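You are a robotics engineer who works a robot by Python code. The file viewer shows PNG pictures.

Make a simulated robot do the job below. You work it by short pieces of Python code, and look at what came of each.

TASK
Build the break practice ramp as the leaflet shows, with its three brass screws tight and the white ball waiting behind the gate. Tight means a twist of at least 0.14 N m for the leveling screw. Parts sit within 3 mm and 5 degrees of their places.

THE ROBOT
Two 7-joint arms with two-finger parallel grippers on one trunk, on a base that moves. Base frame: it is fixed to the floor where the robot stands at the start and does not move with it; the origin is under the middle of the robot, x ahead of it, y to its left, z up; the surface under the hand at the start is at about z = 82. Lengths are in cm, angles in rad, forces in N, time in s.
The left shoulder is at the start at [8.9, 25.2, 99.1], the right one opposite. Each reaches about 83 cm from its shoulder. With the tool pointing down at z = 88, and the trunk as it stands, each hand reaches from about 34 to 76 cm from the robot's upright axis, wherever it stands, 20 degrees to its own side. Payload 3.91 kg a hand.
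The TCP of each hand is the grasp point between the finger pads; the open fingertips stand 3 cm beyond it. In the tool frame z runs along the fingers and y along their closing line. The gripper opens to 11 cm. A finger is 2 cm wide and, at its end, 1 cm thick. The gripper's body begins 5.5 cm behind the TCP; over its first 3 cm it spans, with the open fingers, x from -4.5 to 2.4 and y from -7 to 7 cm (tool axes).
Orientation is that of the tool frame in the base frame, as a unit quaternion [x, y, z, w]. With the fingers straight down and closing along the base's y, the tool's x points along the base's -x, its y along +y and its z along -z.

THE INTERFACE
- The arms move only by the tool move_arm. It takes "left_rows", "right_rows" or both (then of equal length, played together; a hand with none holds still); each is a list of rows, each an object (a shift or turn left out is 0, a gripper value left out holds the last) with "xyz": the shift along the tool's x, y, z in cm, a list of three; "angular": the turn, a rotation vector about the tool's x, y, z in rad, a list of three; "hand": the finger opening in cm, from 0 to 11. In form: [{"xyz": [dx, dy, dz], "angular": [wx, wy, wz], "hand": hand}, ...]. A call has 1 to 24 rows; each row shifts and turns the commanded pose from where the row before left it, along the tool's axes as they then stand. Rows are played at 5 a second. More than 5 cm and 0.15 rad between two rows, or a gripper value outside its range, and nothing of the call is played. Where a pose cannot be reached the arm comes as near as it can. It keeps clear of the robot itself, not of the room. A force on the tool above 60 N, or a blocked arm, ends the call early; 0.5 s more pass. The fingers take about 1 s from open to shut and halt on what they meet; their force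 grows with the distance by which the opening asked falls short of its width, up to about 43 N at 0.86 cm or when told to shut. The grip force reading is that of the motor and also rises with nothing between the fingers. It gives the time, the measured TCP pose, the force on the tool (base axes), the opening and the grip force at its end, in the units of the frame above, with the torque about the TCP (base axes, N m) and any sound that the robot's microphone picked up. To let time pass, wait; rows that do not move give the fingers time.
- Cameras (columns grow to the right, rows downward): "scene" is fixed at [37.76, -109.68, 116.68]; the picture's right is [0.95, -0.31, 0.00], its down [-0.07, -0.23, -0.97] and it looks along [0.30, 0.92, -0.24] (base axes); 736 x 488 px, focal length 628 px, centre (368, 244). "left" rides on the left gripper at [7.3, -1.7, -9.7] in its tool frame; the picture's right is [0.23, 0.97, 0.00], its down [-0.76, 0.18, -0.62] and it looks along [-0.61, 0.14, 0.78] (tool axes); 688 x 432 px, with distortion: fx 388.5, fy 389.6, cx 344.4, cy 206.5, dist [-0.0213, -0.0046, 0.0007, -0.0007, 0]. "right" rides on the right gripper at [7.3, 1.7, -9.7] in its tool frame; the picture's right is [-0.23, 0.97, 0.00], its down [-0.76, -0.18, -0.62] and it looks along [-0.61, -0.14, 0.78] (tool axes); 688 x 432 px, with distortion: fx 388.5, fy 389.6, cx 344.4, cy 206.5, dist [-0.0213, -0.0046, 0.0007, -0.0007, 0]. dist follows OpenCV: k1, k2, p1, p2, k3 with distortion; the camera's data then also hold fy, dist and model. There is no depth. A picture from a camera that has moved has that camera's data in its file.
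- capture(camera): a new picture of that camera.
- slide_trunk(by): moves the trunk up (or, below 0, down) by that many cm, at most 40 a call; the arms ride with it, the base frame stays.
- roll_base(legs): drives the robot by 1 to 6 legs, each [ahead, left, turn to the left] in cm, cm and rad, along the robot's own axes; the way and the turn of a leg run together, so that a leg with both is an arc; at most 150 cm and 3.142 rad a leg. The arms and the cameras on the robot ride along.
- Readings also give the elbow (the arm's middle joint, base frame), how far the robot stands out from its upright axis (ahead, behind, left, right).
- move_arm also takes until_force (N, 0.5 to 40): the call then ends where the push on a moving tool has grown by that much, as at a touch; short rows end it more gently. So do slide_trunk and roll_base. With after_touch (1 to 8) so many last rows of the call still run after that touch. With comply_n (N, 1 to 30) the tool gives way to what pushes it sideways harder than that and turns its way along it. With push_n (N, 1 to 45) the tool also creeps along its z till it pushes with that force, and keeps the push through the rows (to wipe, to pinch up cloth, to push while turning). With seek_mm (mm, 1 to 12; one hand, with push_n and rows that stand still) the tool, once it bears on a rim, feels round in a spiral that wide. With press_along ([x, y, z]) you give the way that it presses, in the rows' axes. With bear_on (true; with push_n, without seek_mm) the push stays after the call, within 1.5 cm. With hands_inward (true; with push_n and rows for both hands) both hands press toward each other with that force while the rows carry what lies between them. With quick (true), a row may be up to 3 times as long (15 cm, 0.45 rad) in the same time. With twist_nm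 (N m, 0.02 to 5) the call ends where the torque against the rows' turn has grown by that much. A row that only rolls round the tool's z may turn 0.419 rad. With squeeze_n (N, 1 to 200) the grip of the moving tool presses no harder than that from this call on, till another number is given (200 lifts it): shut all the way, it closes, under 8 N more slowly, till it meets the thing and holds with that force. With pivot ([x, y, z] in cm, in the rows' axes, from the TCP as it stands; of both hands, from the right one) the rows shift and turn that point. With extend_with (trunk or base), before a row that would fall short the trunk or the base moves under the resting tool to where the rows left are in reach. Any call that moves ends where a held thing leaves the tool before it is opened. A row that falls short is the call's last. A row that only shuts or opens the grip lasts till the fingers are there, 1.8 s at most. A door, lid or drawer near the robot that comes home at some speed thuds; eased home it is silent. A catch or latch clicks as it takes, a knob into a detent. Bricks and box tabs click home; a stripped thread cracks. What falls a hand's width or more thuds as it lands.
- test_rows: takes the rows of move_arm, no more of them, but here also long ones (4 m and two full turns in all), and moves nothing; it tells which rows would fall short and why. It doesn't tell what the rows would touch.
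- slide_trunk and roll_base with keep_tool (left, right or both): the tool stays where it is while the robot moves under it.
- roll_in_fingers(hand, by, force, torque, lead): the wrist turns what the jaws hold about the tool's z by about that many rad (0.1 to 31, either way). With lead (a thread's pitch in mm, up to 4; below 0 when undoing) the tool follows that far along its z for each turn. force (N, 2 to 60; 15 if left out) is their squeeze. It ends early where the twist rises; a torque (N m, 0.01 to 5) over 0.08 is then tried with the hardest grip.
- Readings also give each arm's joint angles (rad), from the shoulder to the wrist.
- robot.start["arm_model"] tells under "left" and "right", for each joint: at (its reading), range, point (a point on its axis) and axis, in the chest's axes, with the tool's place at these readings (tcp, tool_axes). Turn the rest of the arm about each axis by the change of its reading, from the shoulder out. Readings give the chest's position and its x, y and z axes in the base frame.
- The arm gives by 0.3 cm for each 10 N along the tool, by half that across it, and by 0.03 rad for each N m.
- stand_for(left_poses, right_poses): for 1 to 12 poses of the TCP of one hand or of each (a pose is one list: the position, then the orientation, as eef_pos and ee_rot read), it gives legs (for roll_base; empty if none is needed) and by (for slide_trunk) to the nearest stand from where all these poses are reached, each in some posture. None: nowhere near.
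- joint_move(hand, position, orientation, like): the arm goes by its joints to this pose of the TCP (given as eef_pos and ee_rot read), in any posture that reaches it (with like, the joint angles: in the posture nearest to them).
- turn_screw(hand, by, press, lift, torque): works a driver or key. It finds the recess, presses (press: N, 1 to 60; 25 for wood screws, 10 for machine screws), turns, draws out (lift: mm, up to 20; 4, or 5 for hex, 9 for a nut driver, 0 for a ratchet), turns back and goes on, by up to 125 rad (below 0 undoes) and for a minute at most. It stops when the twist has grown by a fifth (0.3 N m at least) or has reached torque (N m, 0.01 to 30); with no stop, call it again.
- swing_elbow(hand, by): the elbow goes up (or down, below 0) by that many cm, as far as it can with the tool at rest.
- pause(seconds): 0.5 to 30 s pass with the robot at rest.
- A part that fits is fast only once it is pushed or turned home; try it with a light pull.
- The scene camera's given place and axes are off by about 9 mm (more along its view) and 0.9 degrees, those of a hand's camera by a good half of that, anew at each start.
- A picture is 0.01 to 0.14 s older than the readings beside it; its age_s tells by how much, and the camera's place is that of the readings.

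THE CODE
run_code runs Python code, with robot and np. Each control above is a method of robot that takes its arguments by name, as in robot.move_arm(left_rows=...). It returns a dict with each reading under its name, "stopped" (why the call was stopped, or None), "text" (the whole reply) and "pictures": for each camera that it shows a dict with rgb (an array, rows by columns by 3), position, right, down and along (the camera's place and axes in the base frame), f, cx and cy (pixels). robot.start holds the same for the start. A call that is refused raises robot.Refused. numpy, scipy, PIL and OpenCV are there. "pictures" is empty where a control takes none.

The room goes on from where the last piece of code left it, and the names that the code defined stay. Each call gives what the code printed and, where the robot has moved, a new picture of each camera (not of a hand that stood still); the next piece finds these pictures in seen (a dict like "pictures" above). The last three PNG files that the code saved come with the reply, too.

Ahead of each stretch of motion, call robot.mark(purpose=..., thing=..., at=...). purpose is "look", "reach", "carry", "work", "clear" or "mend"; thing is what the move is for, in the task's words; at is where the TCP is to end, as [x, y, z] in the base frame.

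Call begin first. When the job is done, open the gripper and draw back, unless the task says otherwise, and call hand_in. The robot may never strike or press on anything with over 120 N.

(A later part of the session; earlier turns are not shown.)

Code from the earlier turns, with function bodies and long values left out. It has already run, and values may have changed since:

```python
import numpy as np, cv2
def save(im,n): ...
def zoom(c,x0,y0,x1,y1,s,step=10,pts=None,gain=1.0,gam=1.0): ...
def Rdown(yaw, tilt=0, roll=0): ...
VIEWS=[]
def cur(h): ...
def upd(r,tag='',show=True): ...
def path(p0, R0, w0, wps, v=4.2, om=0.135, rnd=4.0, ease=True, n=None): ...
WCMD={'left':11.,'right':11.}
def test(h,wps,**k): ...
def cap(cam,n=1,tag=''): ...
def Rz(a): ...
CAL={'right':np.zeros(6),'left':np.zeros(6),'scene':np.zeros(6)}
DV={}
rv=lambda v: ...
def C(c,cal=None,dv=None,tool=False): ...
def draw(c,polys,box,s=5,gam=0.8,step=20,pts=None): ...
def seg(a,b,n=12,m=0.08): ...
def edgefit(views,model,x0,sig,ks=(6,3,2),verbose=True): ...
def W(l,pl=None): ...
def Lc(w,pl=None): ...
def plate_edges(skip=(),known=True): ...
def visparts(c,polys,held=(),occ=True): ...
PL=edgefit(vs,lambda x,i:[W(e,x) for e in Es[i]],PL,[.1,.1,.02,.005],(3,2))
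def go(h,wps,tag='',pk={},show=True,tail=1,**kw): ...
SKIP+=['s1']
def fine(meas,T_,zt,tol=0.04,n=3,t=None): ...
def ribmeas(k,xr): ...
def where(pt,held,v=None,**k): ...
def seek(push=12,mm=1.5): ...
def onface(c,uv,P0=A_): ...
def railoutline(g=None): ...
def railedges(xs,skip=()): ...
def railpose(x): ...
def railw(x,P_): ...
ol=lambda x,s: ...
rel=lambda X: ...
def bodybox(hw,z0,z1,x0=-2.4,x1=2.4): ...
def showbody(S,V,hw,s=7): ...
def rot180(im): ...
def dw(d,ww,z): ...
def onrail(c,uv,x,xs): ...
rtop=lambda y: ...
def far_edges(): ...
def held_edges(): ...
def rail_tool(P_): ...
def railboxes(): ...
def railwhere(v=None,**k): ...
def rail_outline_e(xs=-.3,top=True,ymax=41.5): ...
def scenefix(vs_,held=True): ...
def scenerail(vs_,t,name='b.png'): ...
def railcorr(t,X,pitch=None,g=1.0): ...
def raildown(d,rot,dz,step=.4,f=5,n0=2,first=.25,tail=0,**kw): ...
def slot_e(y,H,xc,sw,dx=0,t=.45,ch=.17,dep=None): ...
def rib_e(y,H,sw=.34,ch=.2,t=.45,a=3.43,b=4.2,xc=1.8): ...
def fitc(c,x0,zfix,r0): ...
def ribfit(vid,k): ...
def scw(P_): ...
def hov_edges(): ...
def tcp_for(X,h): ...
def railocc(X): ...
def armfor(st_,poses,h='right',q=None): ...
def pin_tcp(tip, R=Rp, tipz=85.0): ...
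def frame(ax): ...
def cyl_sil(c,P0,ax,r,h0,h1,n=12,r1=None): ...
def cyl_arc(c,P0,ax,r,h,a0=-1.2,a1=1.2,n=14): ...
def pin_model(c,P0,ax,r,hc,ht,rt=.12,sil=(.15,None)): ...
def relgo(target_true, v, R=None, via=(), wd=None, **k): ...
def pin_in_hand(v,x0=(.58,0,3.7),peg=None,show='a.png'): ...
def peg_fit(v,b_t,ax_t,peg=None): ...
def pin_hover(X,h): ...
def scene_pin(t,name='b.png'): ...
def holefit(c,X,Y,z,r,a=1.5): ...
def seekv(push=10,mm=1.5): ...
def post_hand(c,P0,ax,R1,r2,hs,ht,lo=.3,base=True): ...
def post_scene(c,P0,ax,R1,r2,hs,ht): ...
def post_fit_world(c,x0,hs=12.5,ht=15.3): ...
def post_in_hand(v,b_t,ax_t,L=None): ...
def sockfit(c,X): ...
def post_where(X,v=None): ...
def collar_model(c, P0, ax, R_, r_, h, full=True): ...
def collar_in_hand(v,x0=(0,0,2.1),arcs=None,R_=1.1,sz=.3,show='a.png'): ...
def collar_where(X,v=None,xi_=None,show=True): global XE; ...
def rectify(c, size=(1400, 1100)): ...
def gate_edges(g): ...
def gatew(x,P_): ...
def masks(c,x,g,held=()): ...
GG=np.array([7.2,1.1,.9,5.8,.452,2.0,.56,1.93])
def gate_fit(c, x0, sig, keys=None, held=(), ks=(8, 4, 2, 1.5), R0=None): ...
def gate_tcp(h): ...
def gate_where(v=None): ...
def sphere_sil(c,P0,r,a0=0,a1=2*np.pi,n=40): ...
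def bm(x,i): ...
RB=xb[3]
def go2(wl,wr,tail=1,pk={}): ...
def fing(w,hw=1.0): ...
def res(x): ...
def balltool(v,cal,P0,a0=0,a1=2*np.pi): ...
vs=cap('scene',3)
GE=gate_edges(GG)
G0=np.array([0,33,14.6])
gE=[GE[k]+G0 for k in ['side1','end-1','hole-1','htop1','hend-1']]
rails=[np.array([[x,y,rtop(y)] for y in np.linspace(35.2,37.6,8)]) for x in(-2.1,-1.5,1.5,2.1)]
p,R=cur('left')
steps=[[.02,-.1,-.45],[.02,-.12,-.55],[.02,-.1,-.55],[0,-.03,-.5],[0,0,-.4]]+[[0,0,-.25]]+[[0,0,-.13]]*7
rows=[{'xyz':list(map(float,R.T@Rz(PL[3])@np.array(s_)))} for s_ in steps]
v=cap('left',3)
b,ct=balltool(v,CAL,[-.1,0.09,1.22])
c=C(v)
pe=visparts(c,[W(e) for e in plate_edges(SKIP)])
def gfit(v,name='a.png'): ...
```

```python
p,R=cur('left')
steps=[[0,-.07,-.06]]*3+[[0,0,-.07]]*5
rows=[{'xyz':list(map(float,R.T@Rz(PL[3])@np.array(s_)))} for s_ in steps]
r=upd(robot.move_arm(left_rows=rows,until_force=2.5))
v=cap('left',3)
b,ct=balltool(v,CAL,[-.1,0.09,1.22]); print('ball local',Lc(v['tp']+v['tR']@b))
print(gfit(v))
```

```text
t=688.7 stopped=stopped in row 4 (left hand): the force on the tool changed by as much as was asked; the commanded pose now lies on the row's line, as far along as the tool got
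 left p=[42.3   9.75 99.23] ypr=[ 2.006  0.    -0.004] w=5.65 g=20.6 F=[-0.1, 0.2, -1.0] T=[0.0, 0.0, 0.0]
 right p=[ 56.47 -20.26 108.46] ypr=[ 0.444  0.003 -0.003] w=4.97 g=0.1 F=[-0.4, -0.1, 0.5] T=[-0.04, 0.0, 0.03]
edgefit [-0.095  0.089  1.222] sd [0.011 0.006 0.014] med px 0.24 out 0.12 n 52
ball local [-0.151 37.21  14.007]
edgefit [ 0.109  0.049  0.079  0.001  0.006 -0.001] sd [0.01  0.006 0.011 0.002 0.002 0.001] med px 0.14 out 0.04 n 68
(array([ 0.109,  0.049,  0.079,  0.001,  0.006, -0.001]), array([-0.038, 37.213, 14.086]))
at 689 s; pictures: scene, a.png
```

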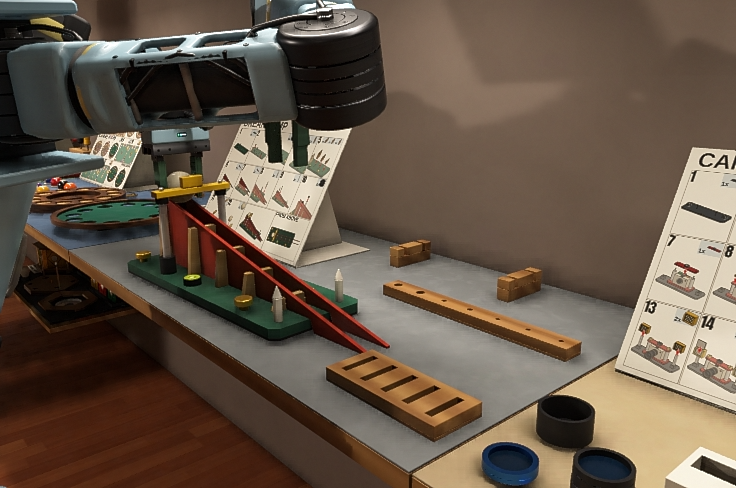

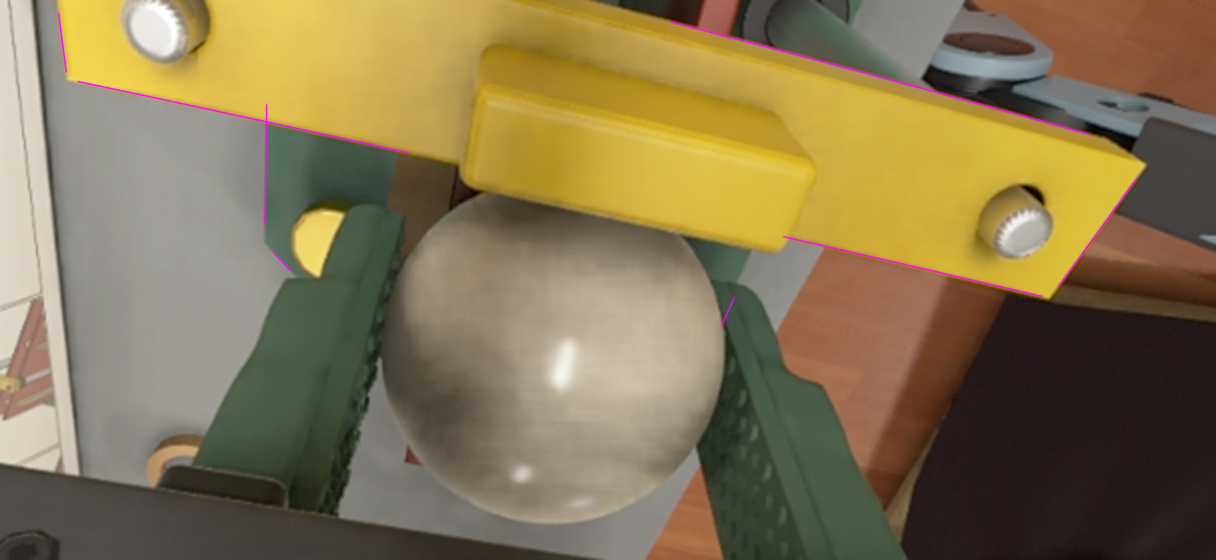

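```python
robot.mark(purpose='clear',thing='white ball',at=list(map(float,W([-4,46,30]))))
r=upd(robot.move_arm(left_rows=[{'hand':6.1},{'hand':6.6},{'hand':7.2},{'hand':7.8}])); WCMD['left']=7.8
v=cap('left',3)
ct=C(v,tool=True)
b=edgefit([ct],lambda x,i:[sphere_sil(ct,x,RB,0,2*np.pi,60)],[0.1,0.05,1.25],[.3,.3,.3],ks=(8,4,2))
print('ball tool',b,'ball local',Lc(v['tp']+v['tR']@b))
print(gfit(v)); print(r['text'][-600:])
```

```text
t=690.1 stopped=None
 left p=[42.31  9.75 99.24] ypr=[ 2.006  0.    -0.004] w=7.85 g=0.1 F=[-0.2, -0.1, 0.3] T=[-0.01, 0.01, 0.0]
 right p=[ 56.47 -20.26 108.46] ypr=[ 0.444  0.003 -0.003] w=4.97 g=0.0 F=[0.4, 0.0, 1.3] T=[0.02, 0.0, -0.03]
  > left_mean force: [-0.35, 0.02, -0.12]
  > right_mean force: [-0.3, -0.14, 0.08]
edgefit [0.354 0.07  1.372] sd [0.011 0.005 0.014] med px 0.19 out 0.08 n 50
ball tool [0.354 0.07  1.372] ball local [-0.124 36.757 13.867]
edgefit [-0.029  0.142  0.074 -0.002 -0.005  0.009] sd [0.011 0.008 0.02  0.004 0.003 0.001] med px 0.58 out 0.33 n 66
(array([-0.029,  0.142,  0.074, -0.002, -0.005,  0.009]), array([-0.082, 36.892, 13.942]))
 0.975, -0.001, 0.002]
right_wrist_force: [0.4, 0.0, 1.3]
right_mean force: [-0.3, -0.14, 0.08]
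right_torque: [0.02, 0.0, -0.03]
right_gripper_width: 4.97
right_grasp_force: 0.0
right_joint angles: [2.054, 1.185, -1.271, 2.185, 1.799, -1.85, 1.19]
right_elbow: [55.17, -49.81, 118.24]
left joints allow a turn about the tool's z of: [2.618, -3.665]
trunk travel left (down, up): [-42.6, 8.8]
robot x, y, heading: [7.67, -16.11, 0.599]
stands out: [49.4, 28.0, 37.3, 62.1]
chest position: [10.38, -13.88, 117.44]
chest axes: [[0.7542, 0.5166, -0.4053], [-0.5651, 0.825, 0.0], [0.3344, 0.2291, 0.9142]]
at 690 s; pictures: scene, left, a.png
```

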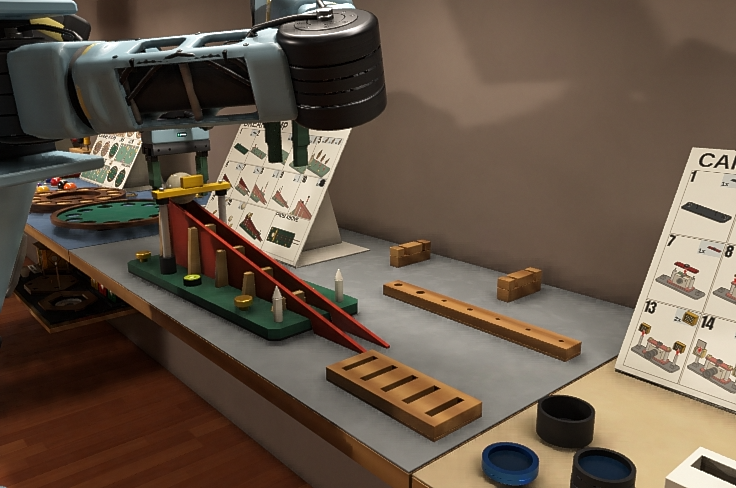

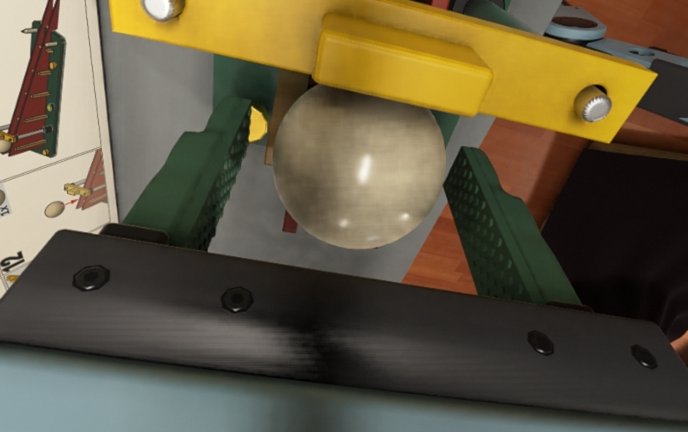

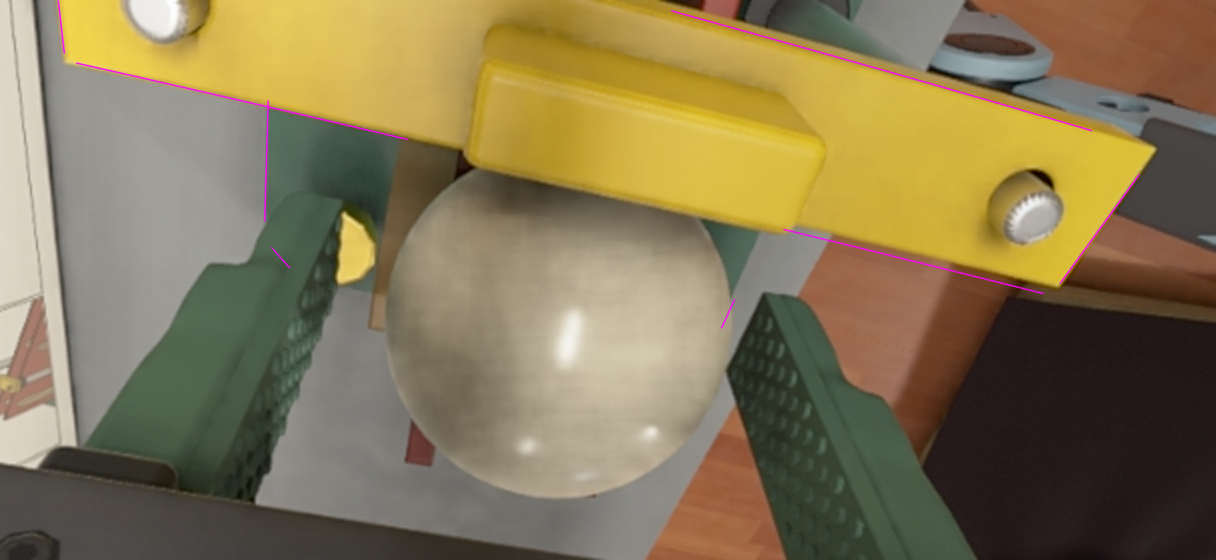

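```python
lv=[x for x in VIEWS if x['cam']=='left'][-8:]
print([(x['id'],x['w'],np.round(x['tp'],2)) for x in lv])
vb=[x for x in lv if x['w']<6][-1]; va=v
E=[seg([-7.2,1.1,0],[-2.6,1.1,0],14,.03),seg([2.6,1.1,0],[7.2,1.1,0],14,.03),seg([-7.2,-1.1,0],[-7.2,1.1,0],8,.1),seg([7.2,0.4,0],[7.2,1.1,0],4,.1),seg([-7.2,-1.1,-.9],[-2.5,-1.1,-.9],12,.05)]
cb=C(vb); ca=dict(cb); ca['rgb']=va['rgb']
m=lambda x,i:[W(e@rv(x[3:]).T+G0+x[:3]) for e in E]
for c,x0 in((cb,[-.1,0,-.08,0,0,0]),(ca,[-.15,-.22,-.08,0,0,0])):
    x=edgefit([c],m,x0,[.3,.3,.1,.01,.004,.02],ks=(6,3,2))
A=zoom(cb,80,0,688,280,2,step=0,gam=.7);B=zoom(ca,80,0,688,280,2,step=0,gam=.7)
save(np.vstack([A,B]),'a.png')
ss=[x for x in VIEWS if x['cam']=='scene']; print([x['id'] for x in ss[-8:]])
s1=cap('scene',6)
save(np.hstack([zoom(vs,130,150,260,300,6,step=10,gam=.8),zoom(s1,130,150,260,300,6,step=10,gam=.8)]),'b.png')
```

```text
[(191, 8.26, array([44.06, 33.91, 92.56])), (193, 8.26, array([44.06, 33.91, 92.56])), (195, 8.26, array([44.24, 34.2 , 85.99])), (196, 5.65, array([44.18, 34.12, 86.05])), (197, 5.65, array([ 42.14,  10.08, 102.64])), (199, 5.65, array([42.21,  9.9 , 99.29])), (200, 5.65, array([42.3 ,  9.75, 99.23])), (201, 7.85, array([42.31,  9.75, 99.24]))]
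edgefit [-0.084  0.007 -0.077 -0.005  0.001  0.003] sd [0.019 0.007 0.011 0.008 0.004 0.001] med px 0.13 out 0.02 n 51
edgefit [-0.092 -0.208 -0.082  0.002 -0.     0.002] sd [0.019 0.006 0.011 0.008 0.004 0.001] med px 0.12 out 0.02 n 52
[163, 167, 172, 187, 190, 192, 194, 198]
at 690 s; pictures: a.png, b.png
```

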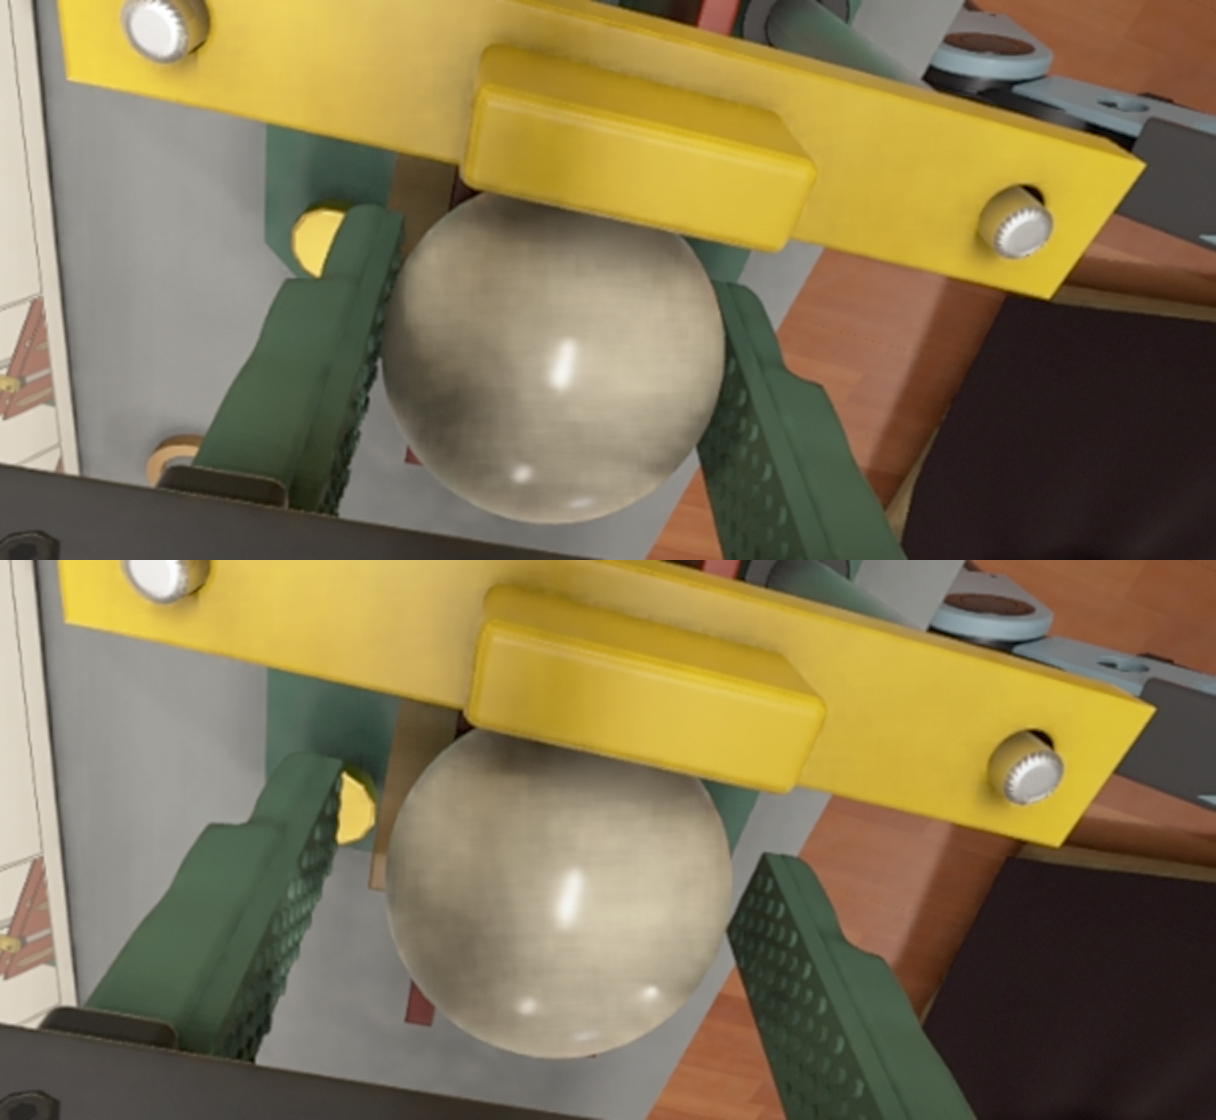

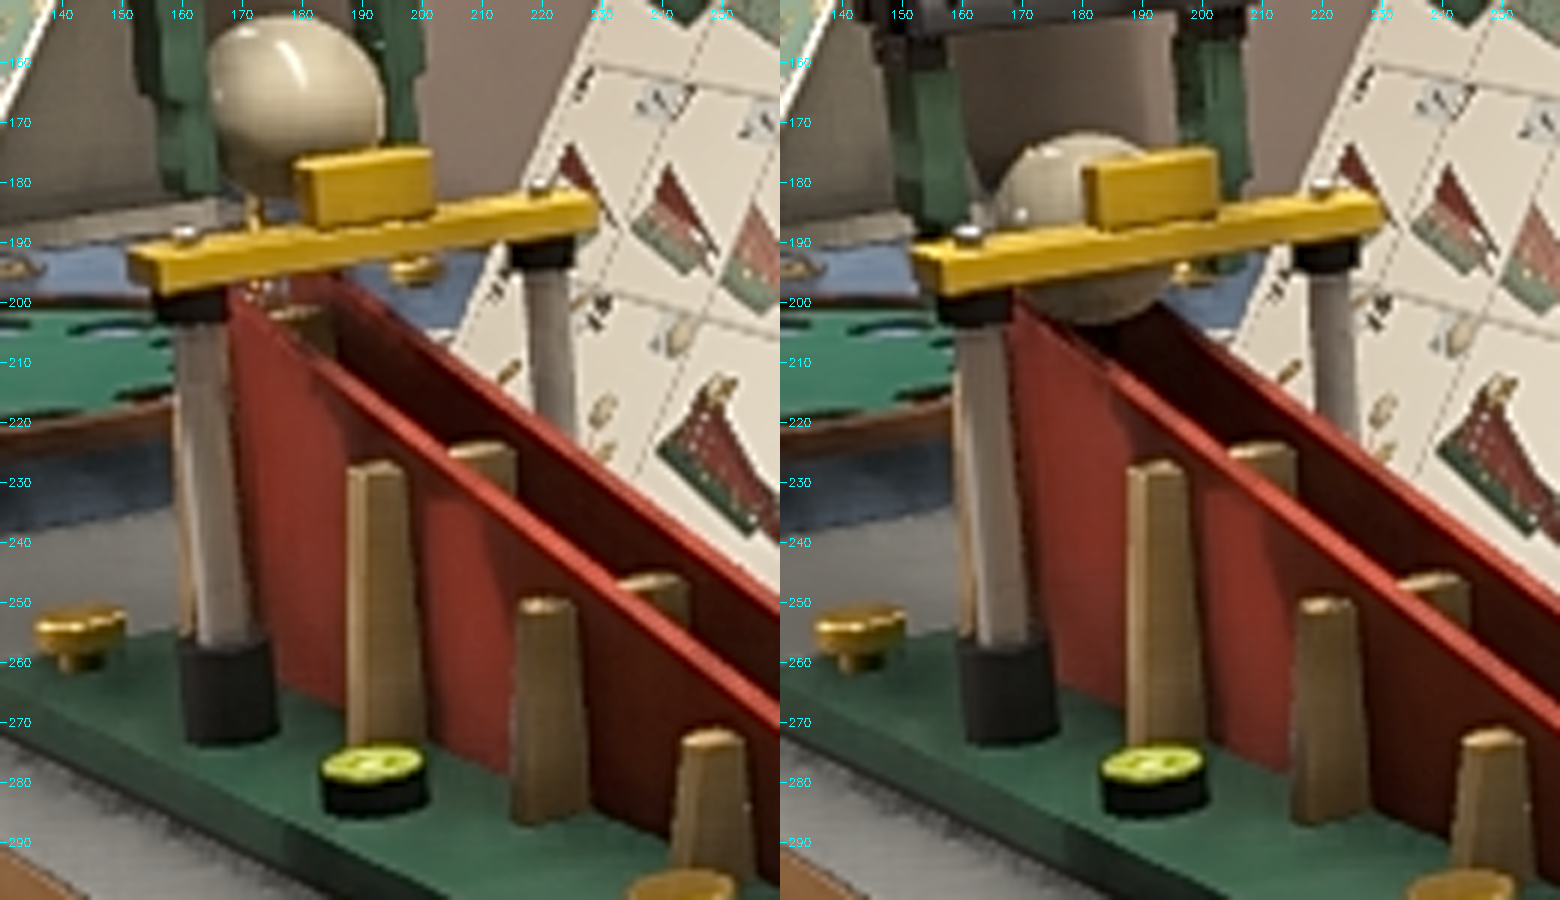

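```python
p,R=cur('left')
end=W([-1.5,41,30]); Re=Rdown(PL[3]+np.pi/2-0.1,-0.5)
wps=[(p+[0,0,9],R,None),(end,Re,None)]
for q in path(p,R,0,wps,v=3.5): print(np.round(Lc(q[0]),1),np.round(Lc(q[0]+q[1]@[0,0,3]),1))
test('left',wps)
```

```text
[-0.1 37.1 16.6] [-0.  37.1 13.6]
[-0.1 37.1 19.4] [-0.  37.1 16.4]
[-0.1 37.2 22.6] [-0.1 37.2 19.6]
[-0.3 37.8 25. ] [-0.3 37.6 22. ]
[-0.7 38.8 26.7] [-0.7 38.1 23.7]
[-1.  39.8 28.2] [-1.1 38.8 25.4]
[-1.3 40.6 29.4] [-1.5 39.3 26.7]
[-1.5 41.  30. ] [-1.6 39.6 27.4]
8 rows: every row is in reach
at 690 s; pictures: scene
```

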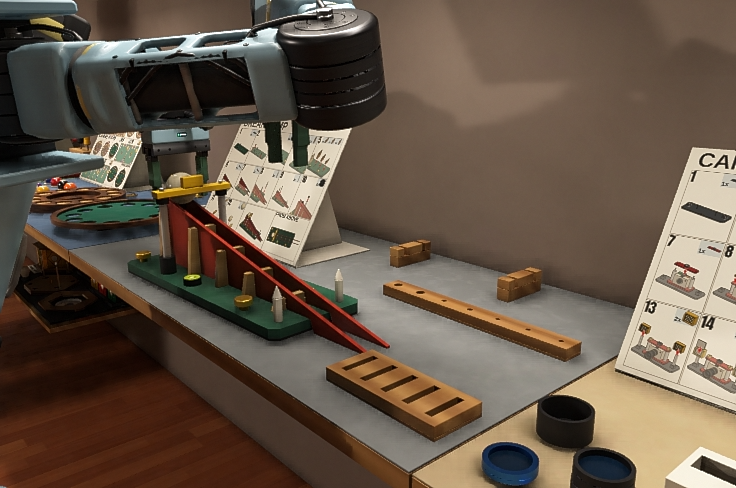

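```python
robot.mark(purpose='clear',thing='white ball',at=list(map(float,end)))
r=go('left',wps,pk=dict(v=3.5),tail=1)
v=cap('left',4); s2=cap('scene',6); vr=cap('right',4)
c=C(v)
save(draw(c,[W(e) for e in gE]+visparts(c,[W(e) for e in plate_edges(SKIP)])+[sphere_sil(c,W([0,36.75,14.1]),RB)],(0,0,688,340),2,step=0,gam=.7),'a.png')
save(zoom(s2,100,130,440,380,4,step=0,gam=.8),'b.png')
save(zoom(vr,0,0,688,432,2,step=0,gam=.7),'c.png')
```

```text
t=692.1 stopped=None
 left p=[ 39.42  12.9  114.01] ypr=[ 1.912 -0.503  0.004] w=7.85 g=0.1 F=[0.0, -1.4, -0.5] T=[0.0, 0.0, 0.01]
 right p=[ 56.47 -20.26 108.47] ypr=[ 0.444  0.003 -0.003] w=4.97 g=0.0 F=[0.2, 0.0, 0.1] T=[0.01, 0.02, 0.0]
  q [2.108, 0.599, -1.286, 1.843, -1.117, 1.445, -0.517] elbow [12.1, 37.73, 120.86]
at 692 s; pictures: scene, left, a.png, b.png, c.png
```

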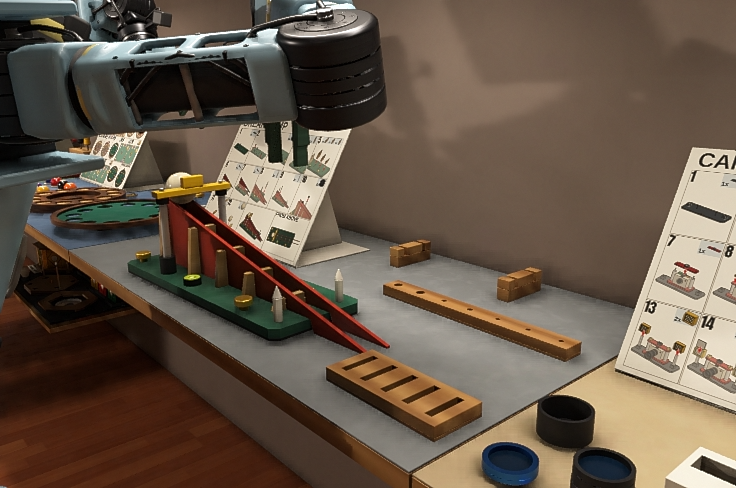

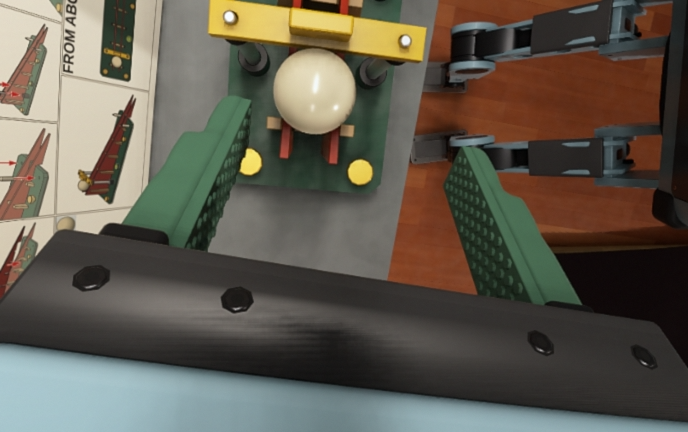

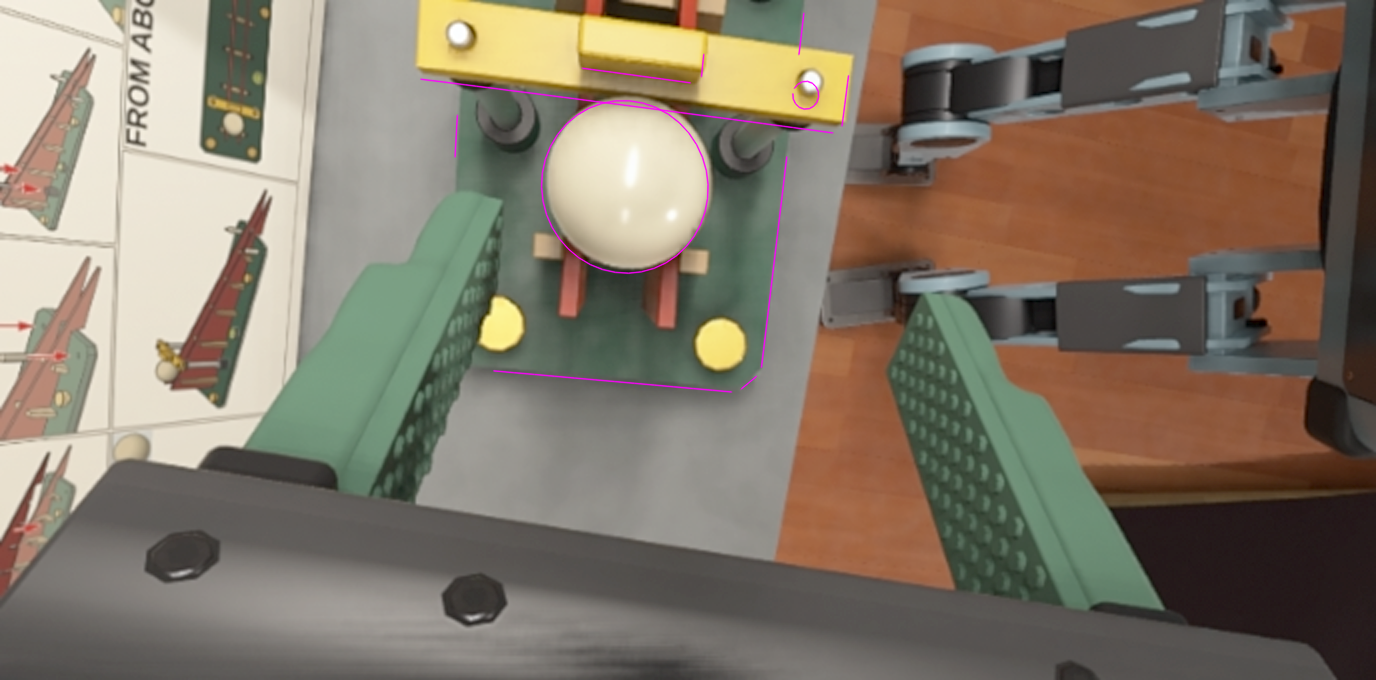

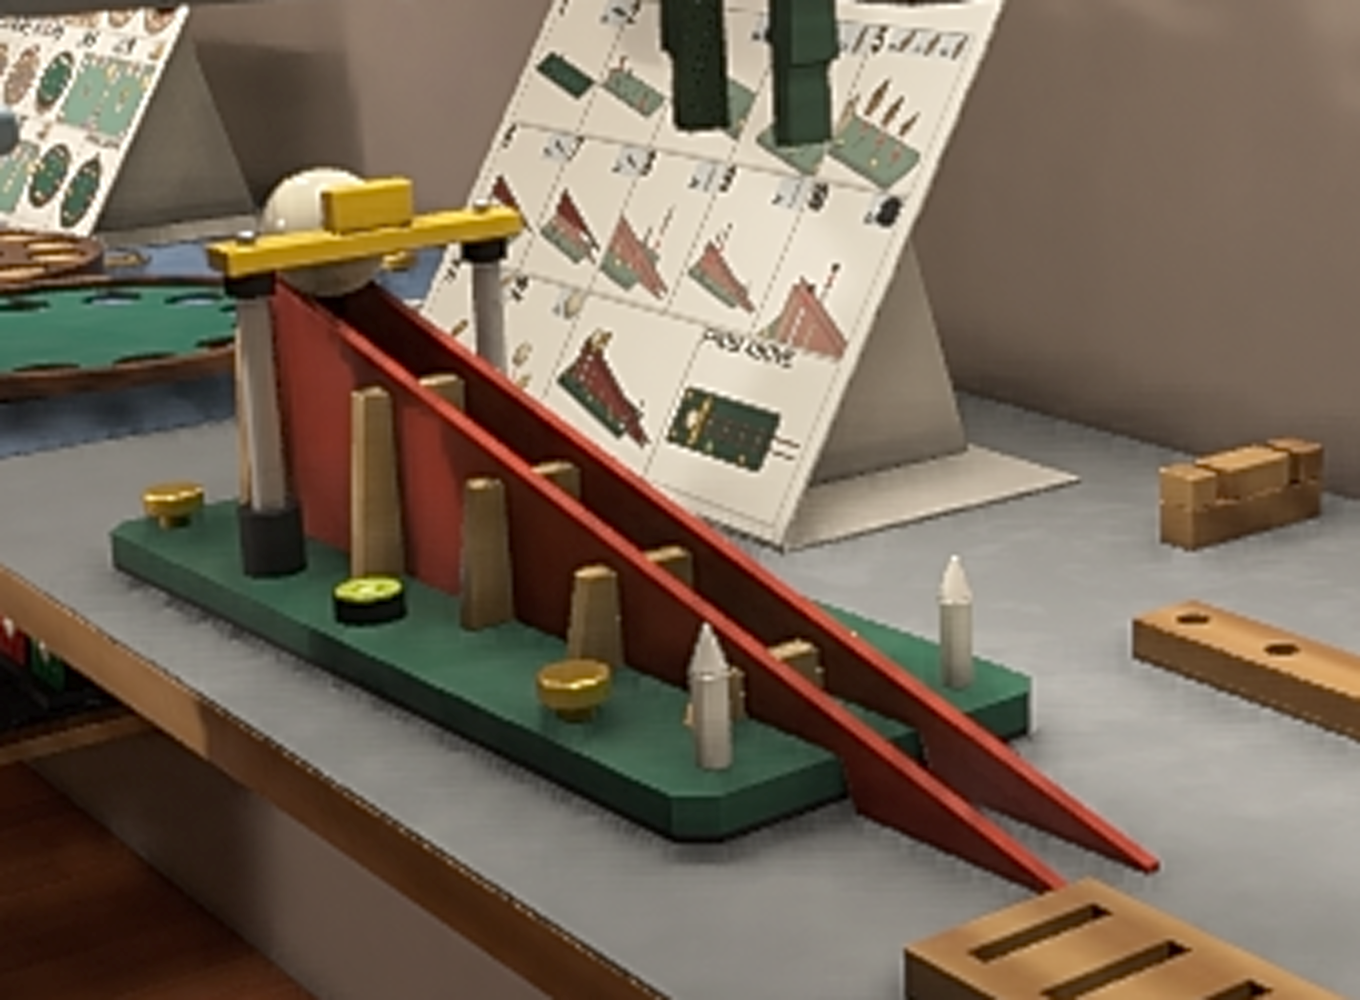

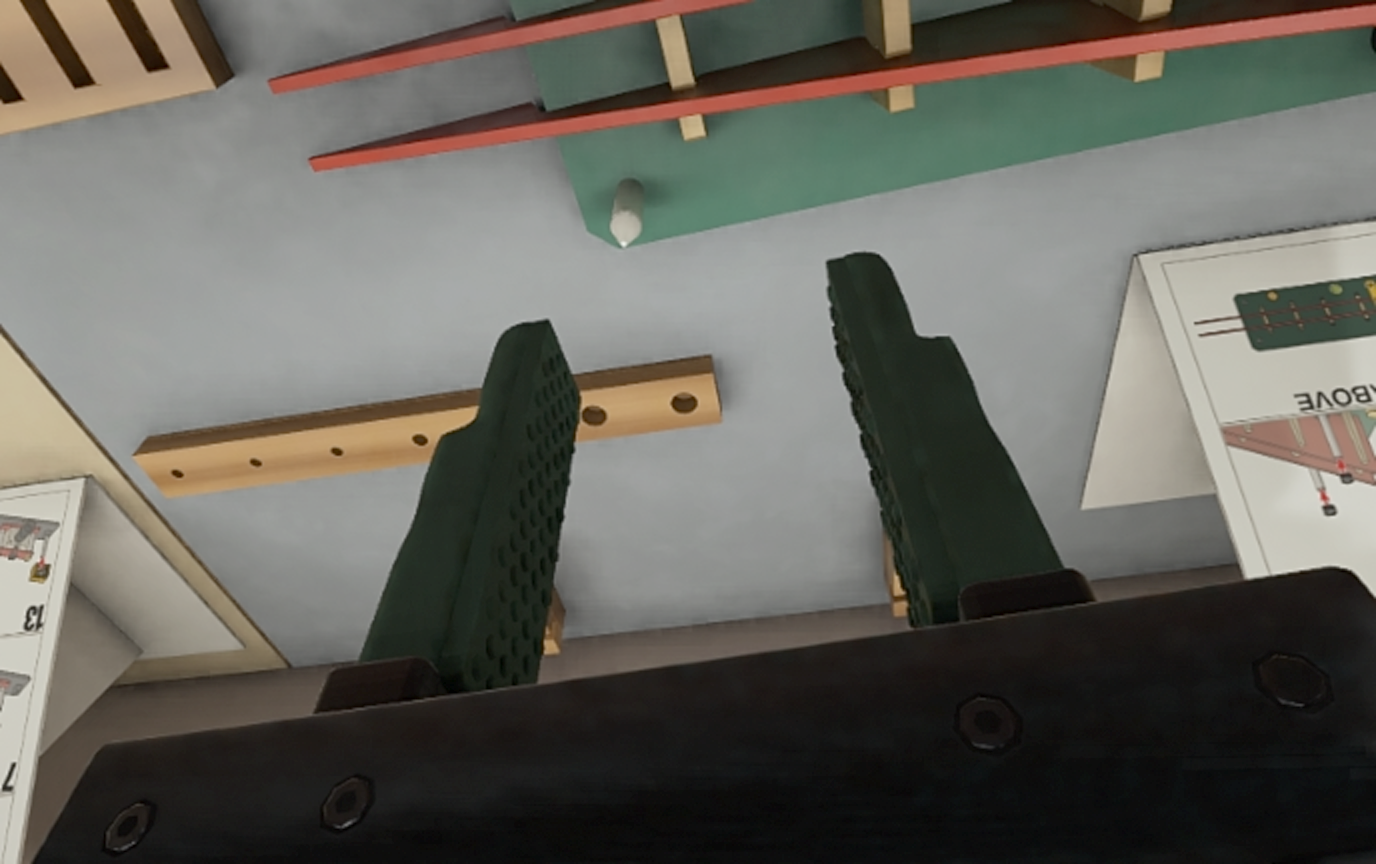

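```python
save(zoom(v,195,0,440,200,6,step=10,gam=.6),'b.png')
c=C(v); tp=v['tp']
Ep=[seg([-8.5,35,0],[-8.5,44,0],14),seg([-8.5,23,0],[-8.5,25.5,0],5),seg([-7.2,45.5,0],[6.8,45.5,0],20),seg([-8.4,44.4,0],[-7.4,45.4,0],4),seg([8.5,31.5,0],[8.5,35.5,0],8)]
for x_ in(-1.8,1.8):
    Ep+=[seg([x_-.25,41.5,12.85],[x_+.25,41.5,12.85],3,.1)]
    for s_ in(-.3,.3): Ep+=[np.array([[x_+s_,y,rtop(y)] for y in np.linspace(39.8,41.3,5)])]
m=lambda x,i:[(W(e)-tp-x[:3])@rv(x[3:])+tp for e in Ep]
x=edgefit([c],m,np.zeros(6),[.3,.3,.3,.006,.006,.006],ks=(4,3,2))
DV[v['id']]=x; c2=C(v)
Eg=[seg([-7.0,1.1,-.9],[-2.6,1.1,-.9],14,.03),seg([2.6,1.1,-.9],[7.0,1.1,-.9],14,.03),seg([-7.2,-1.1,0],[-7.2,1.1,0],8,.1),seg([7.2,-1.1,0],[7.2,1.1,0],8,.1),seg([-7.2,-1.1,0],[-2.5,-1.1,0],12,.05),seg([2.5,-1.1,0],[5,-1.1,0],8,.05)]
mg=lambda x,i:[W(e@rv(x[3:]).T+G0+x[:3]) for e in Eg]
xg=edgefit([c2],mg,[0,-.2,0,0,0,0],[.3,.3,.1,.01,.004,.02],ks=(5,3,2))
xb=edgefit([c2],lambda x,i:[sphere_sil(c2,W(x),RB,0,2*np.pi,60)],[0,36.75,14.1],[.3,.3,.15],ks=(5,3,2))
print('gate shift',xg,'ball',xb)
save(draw(c2,[W(e) for e in Ep]+mg(xg,0)+[sphere_sil(c2,W(xb),RB)],(195,0,440,200),6,step=0,gam=.6),'a.png')
```

```text
edgefit [0.2   0.107 0.201 0.003 0.007 0.   ] sd [0.044 0.054 0.084 0.002 0.002 0.003] med px 0.27 out 0.01 n 69
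edgefit [ 0.022 -0.319  0.017 -0.    -0.     0.006] sd [0.014 0.014 0.041 0.01  0.004 0.002] med px 0.15 out 0.26 n 62
edgefit [ 0.008 36.666 14.05 ] sd [0.009 0.011 0.059] med px 0.17 out 0.00 n 60
gate shift [ 0.022 -0.319  0.017 -0.    -0.     0.006] ball [ 0.008 36.666 14.05 ]
at 692 s; pictures: b.png, a.png
```

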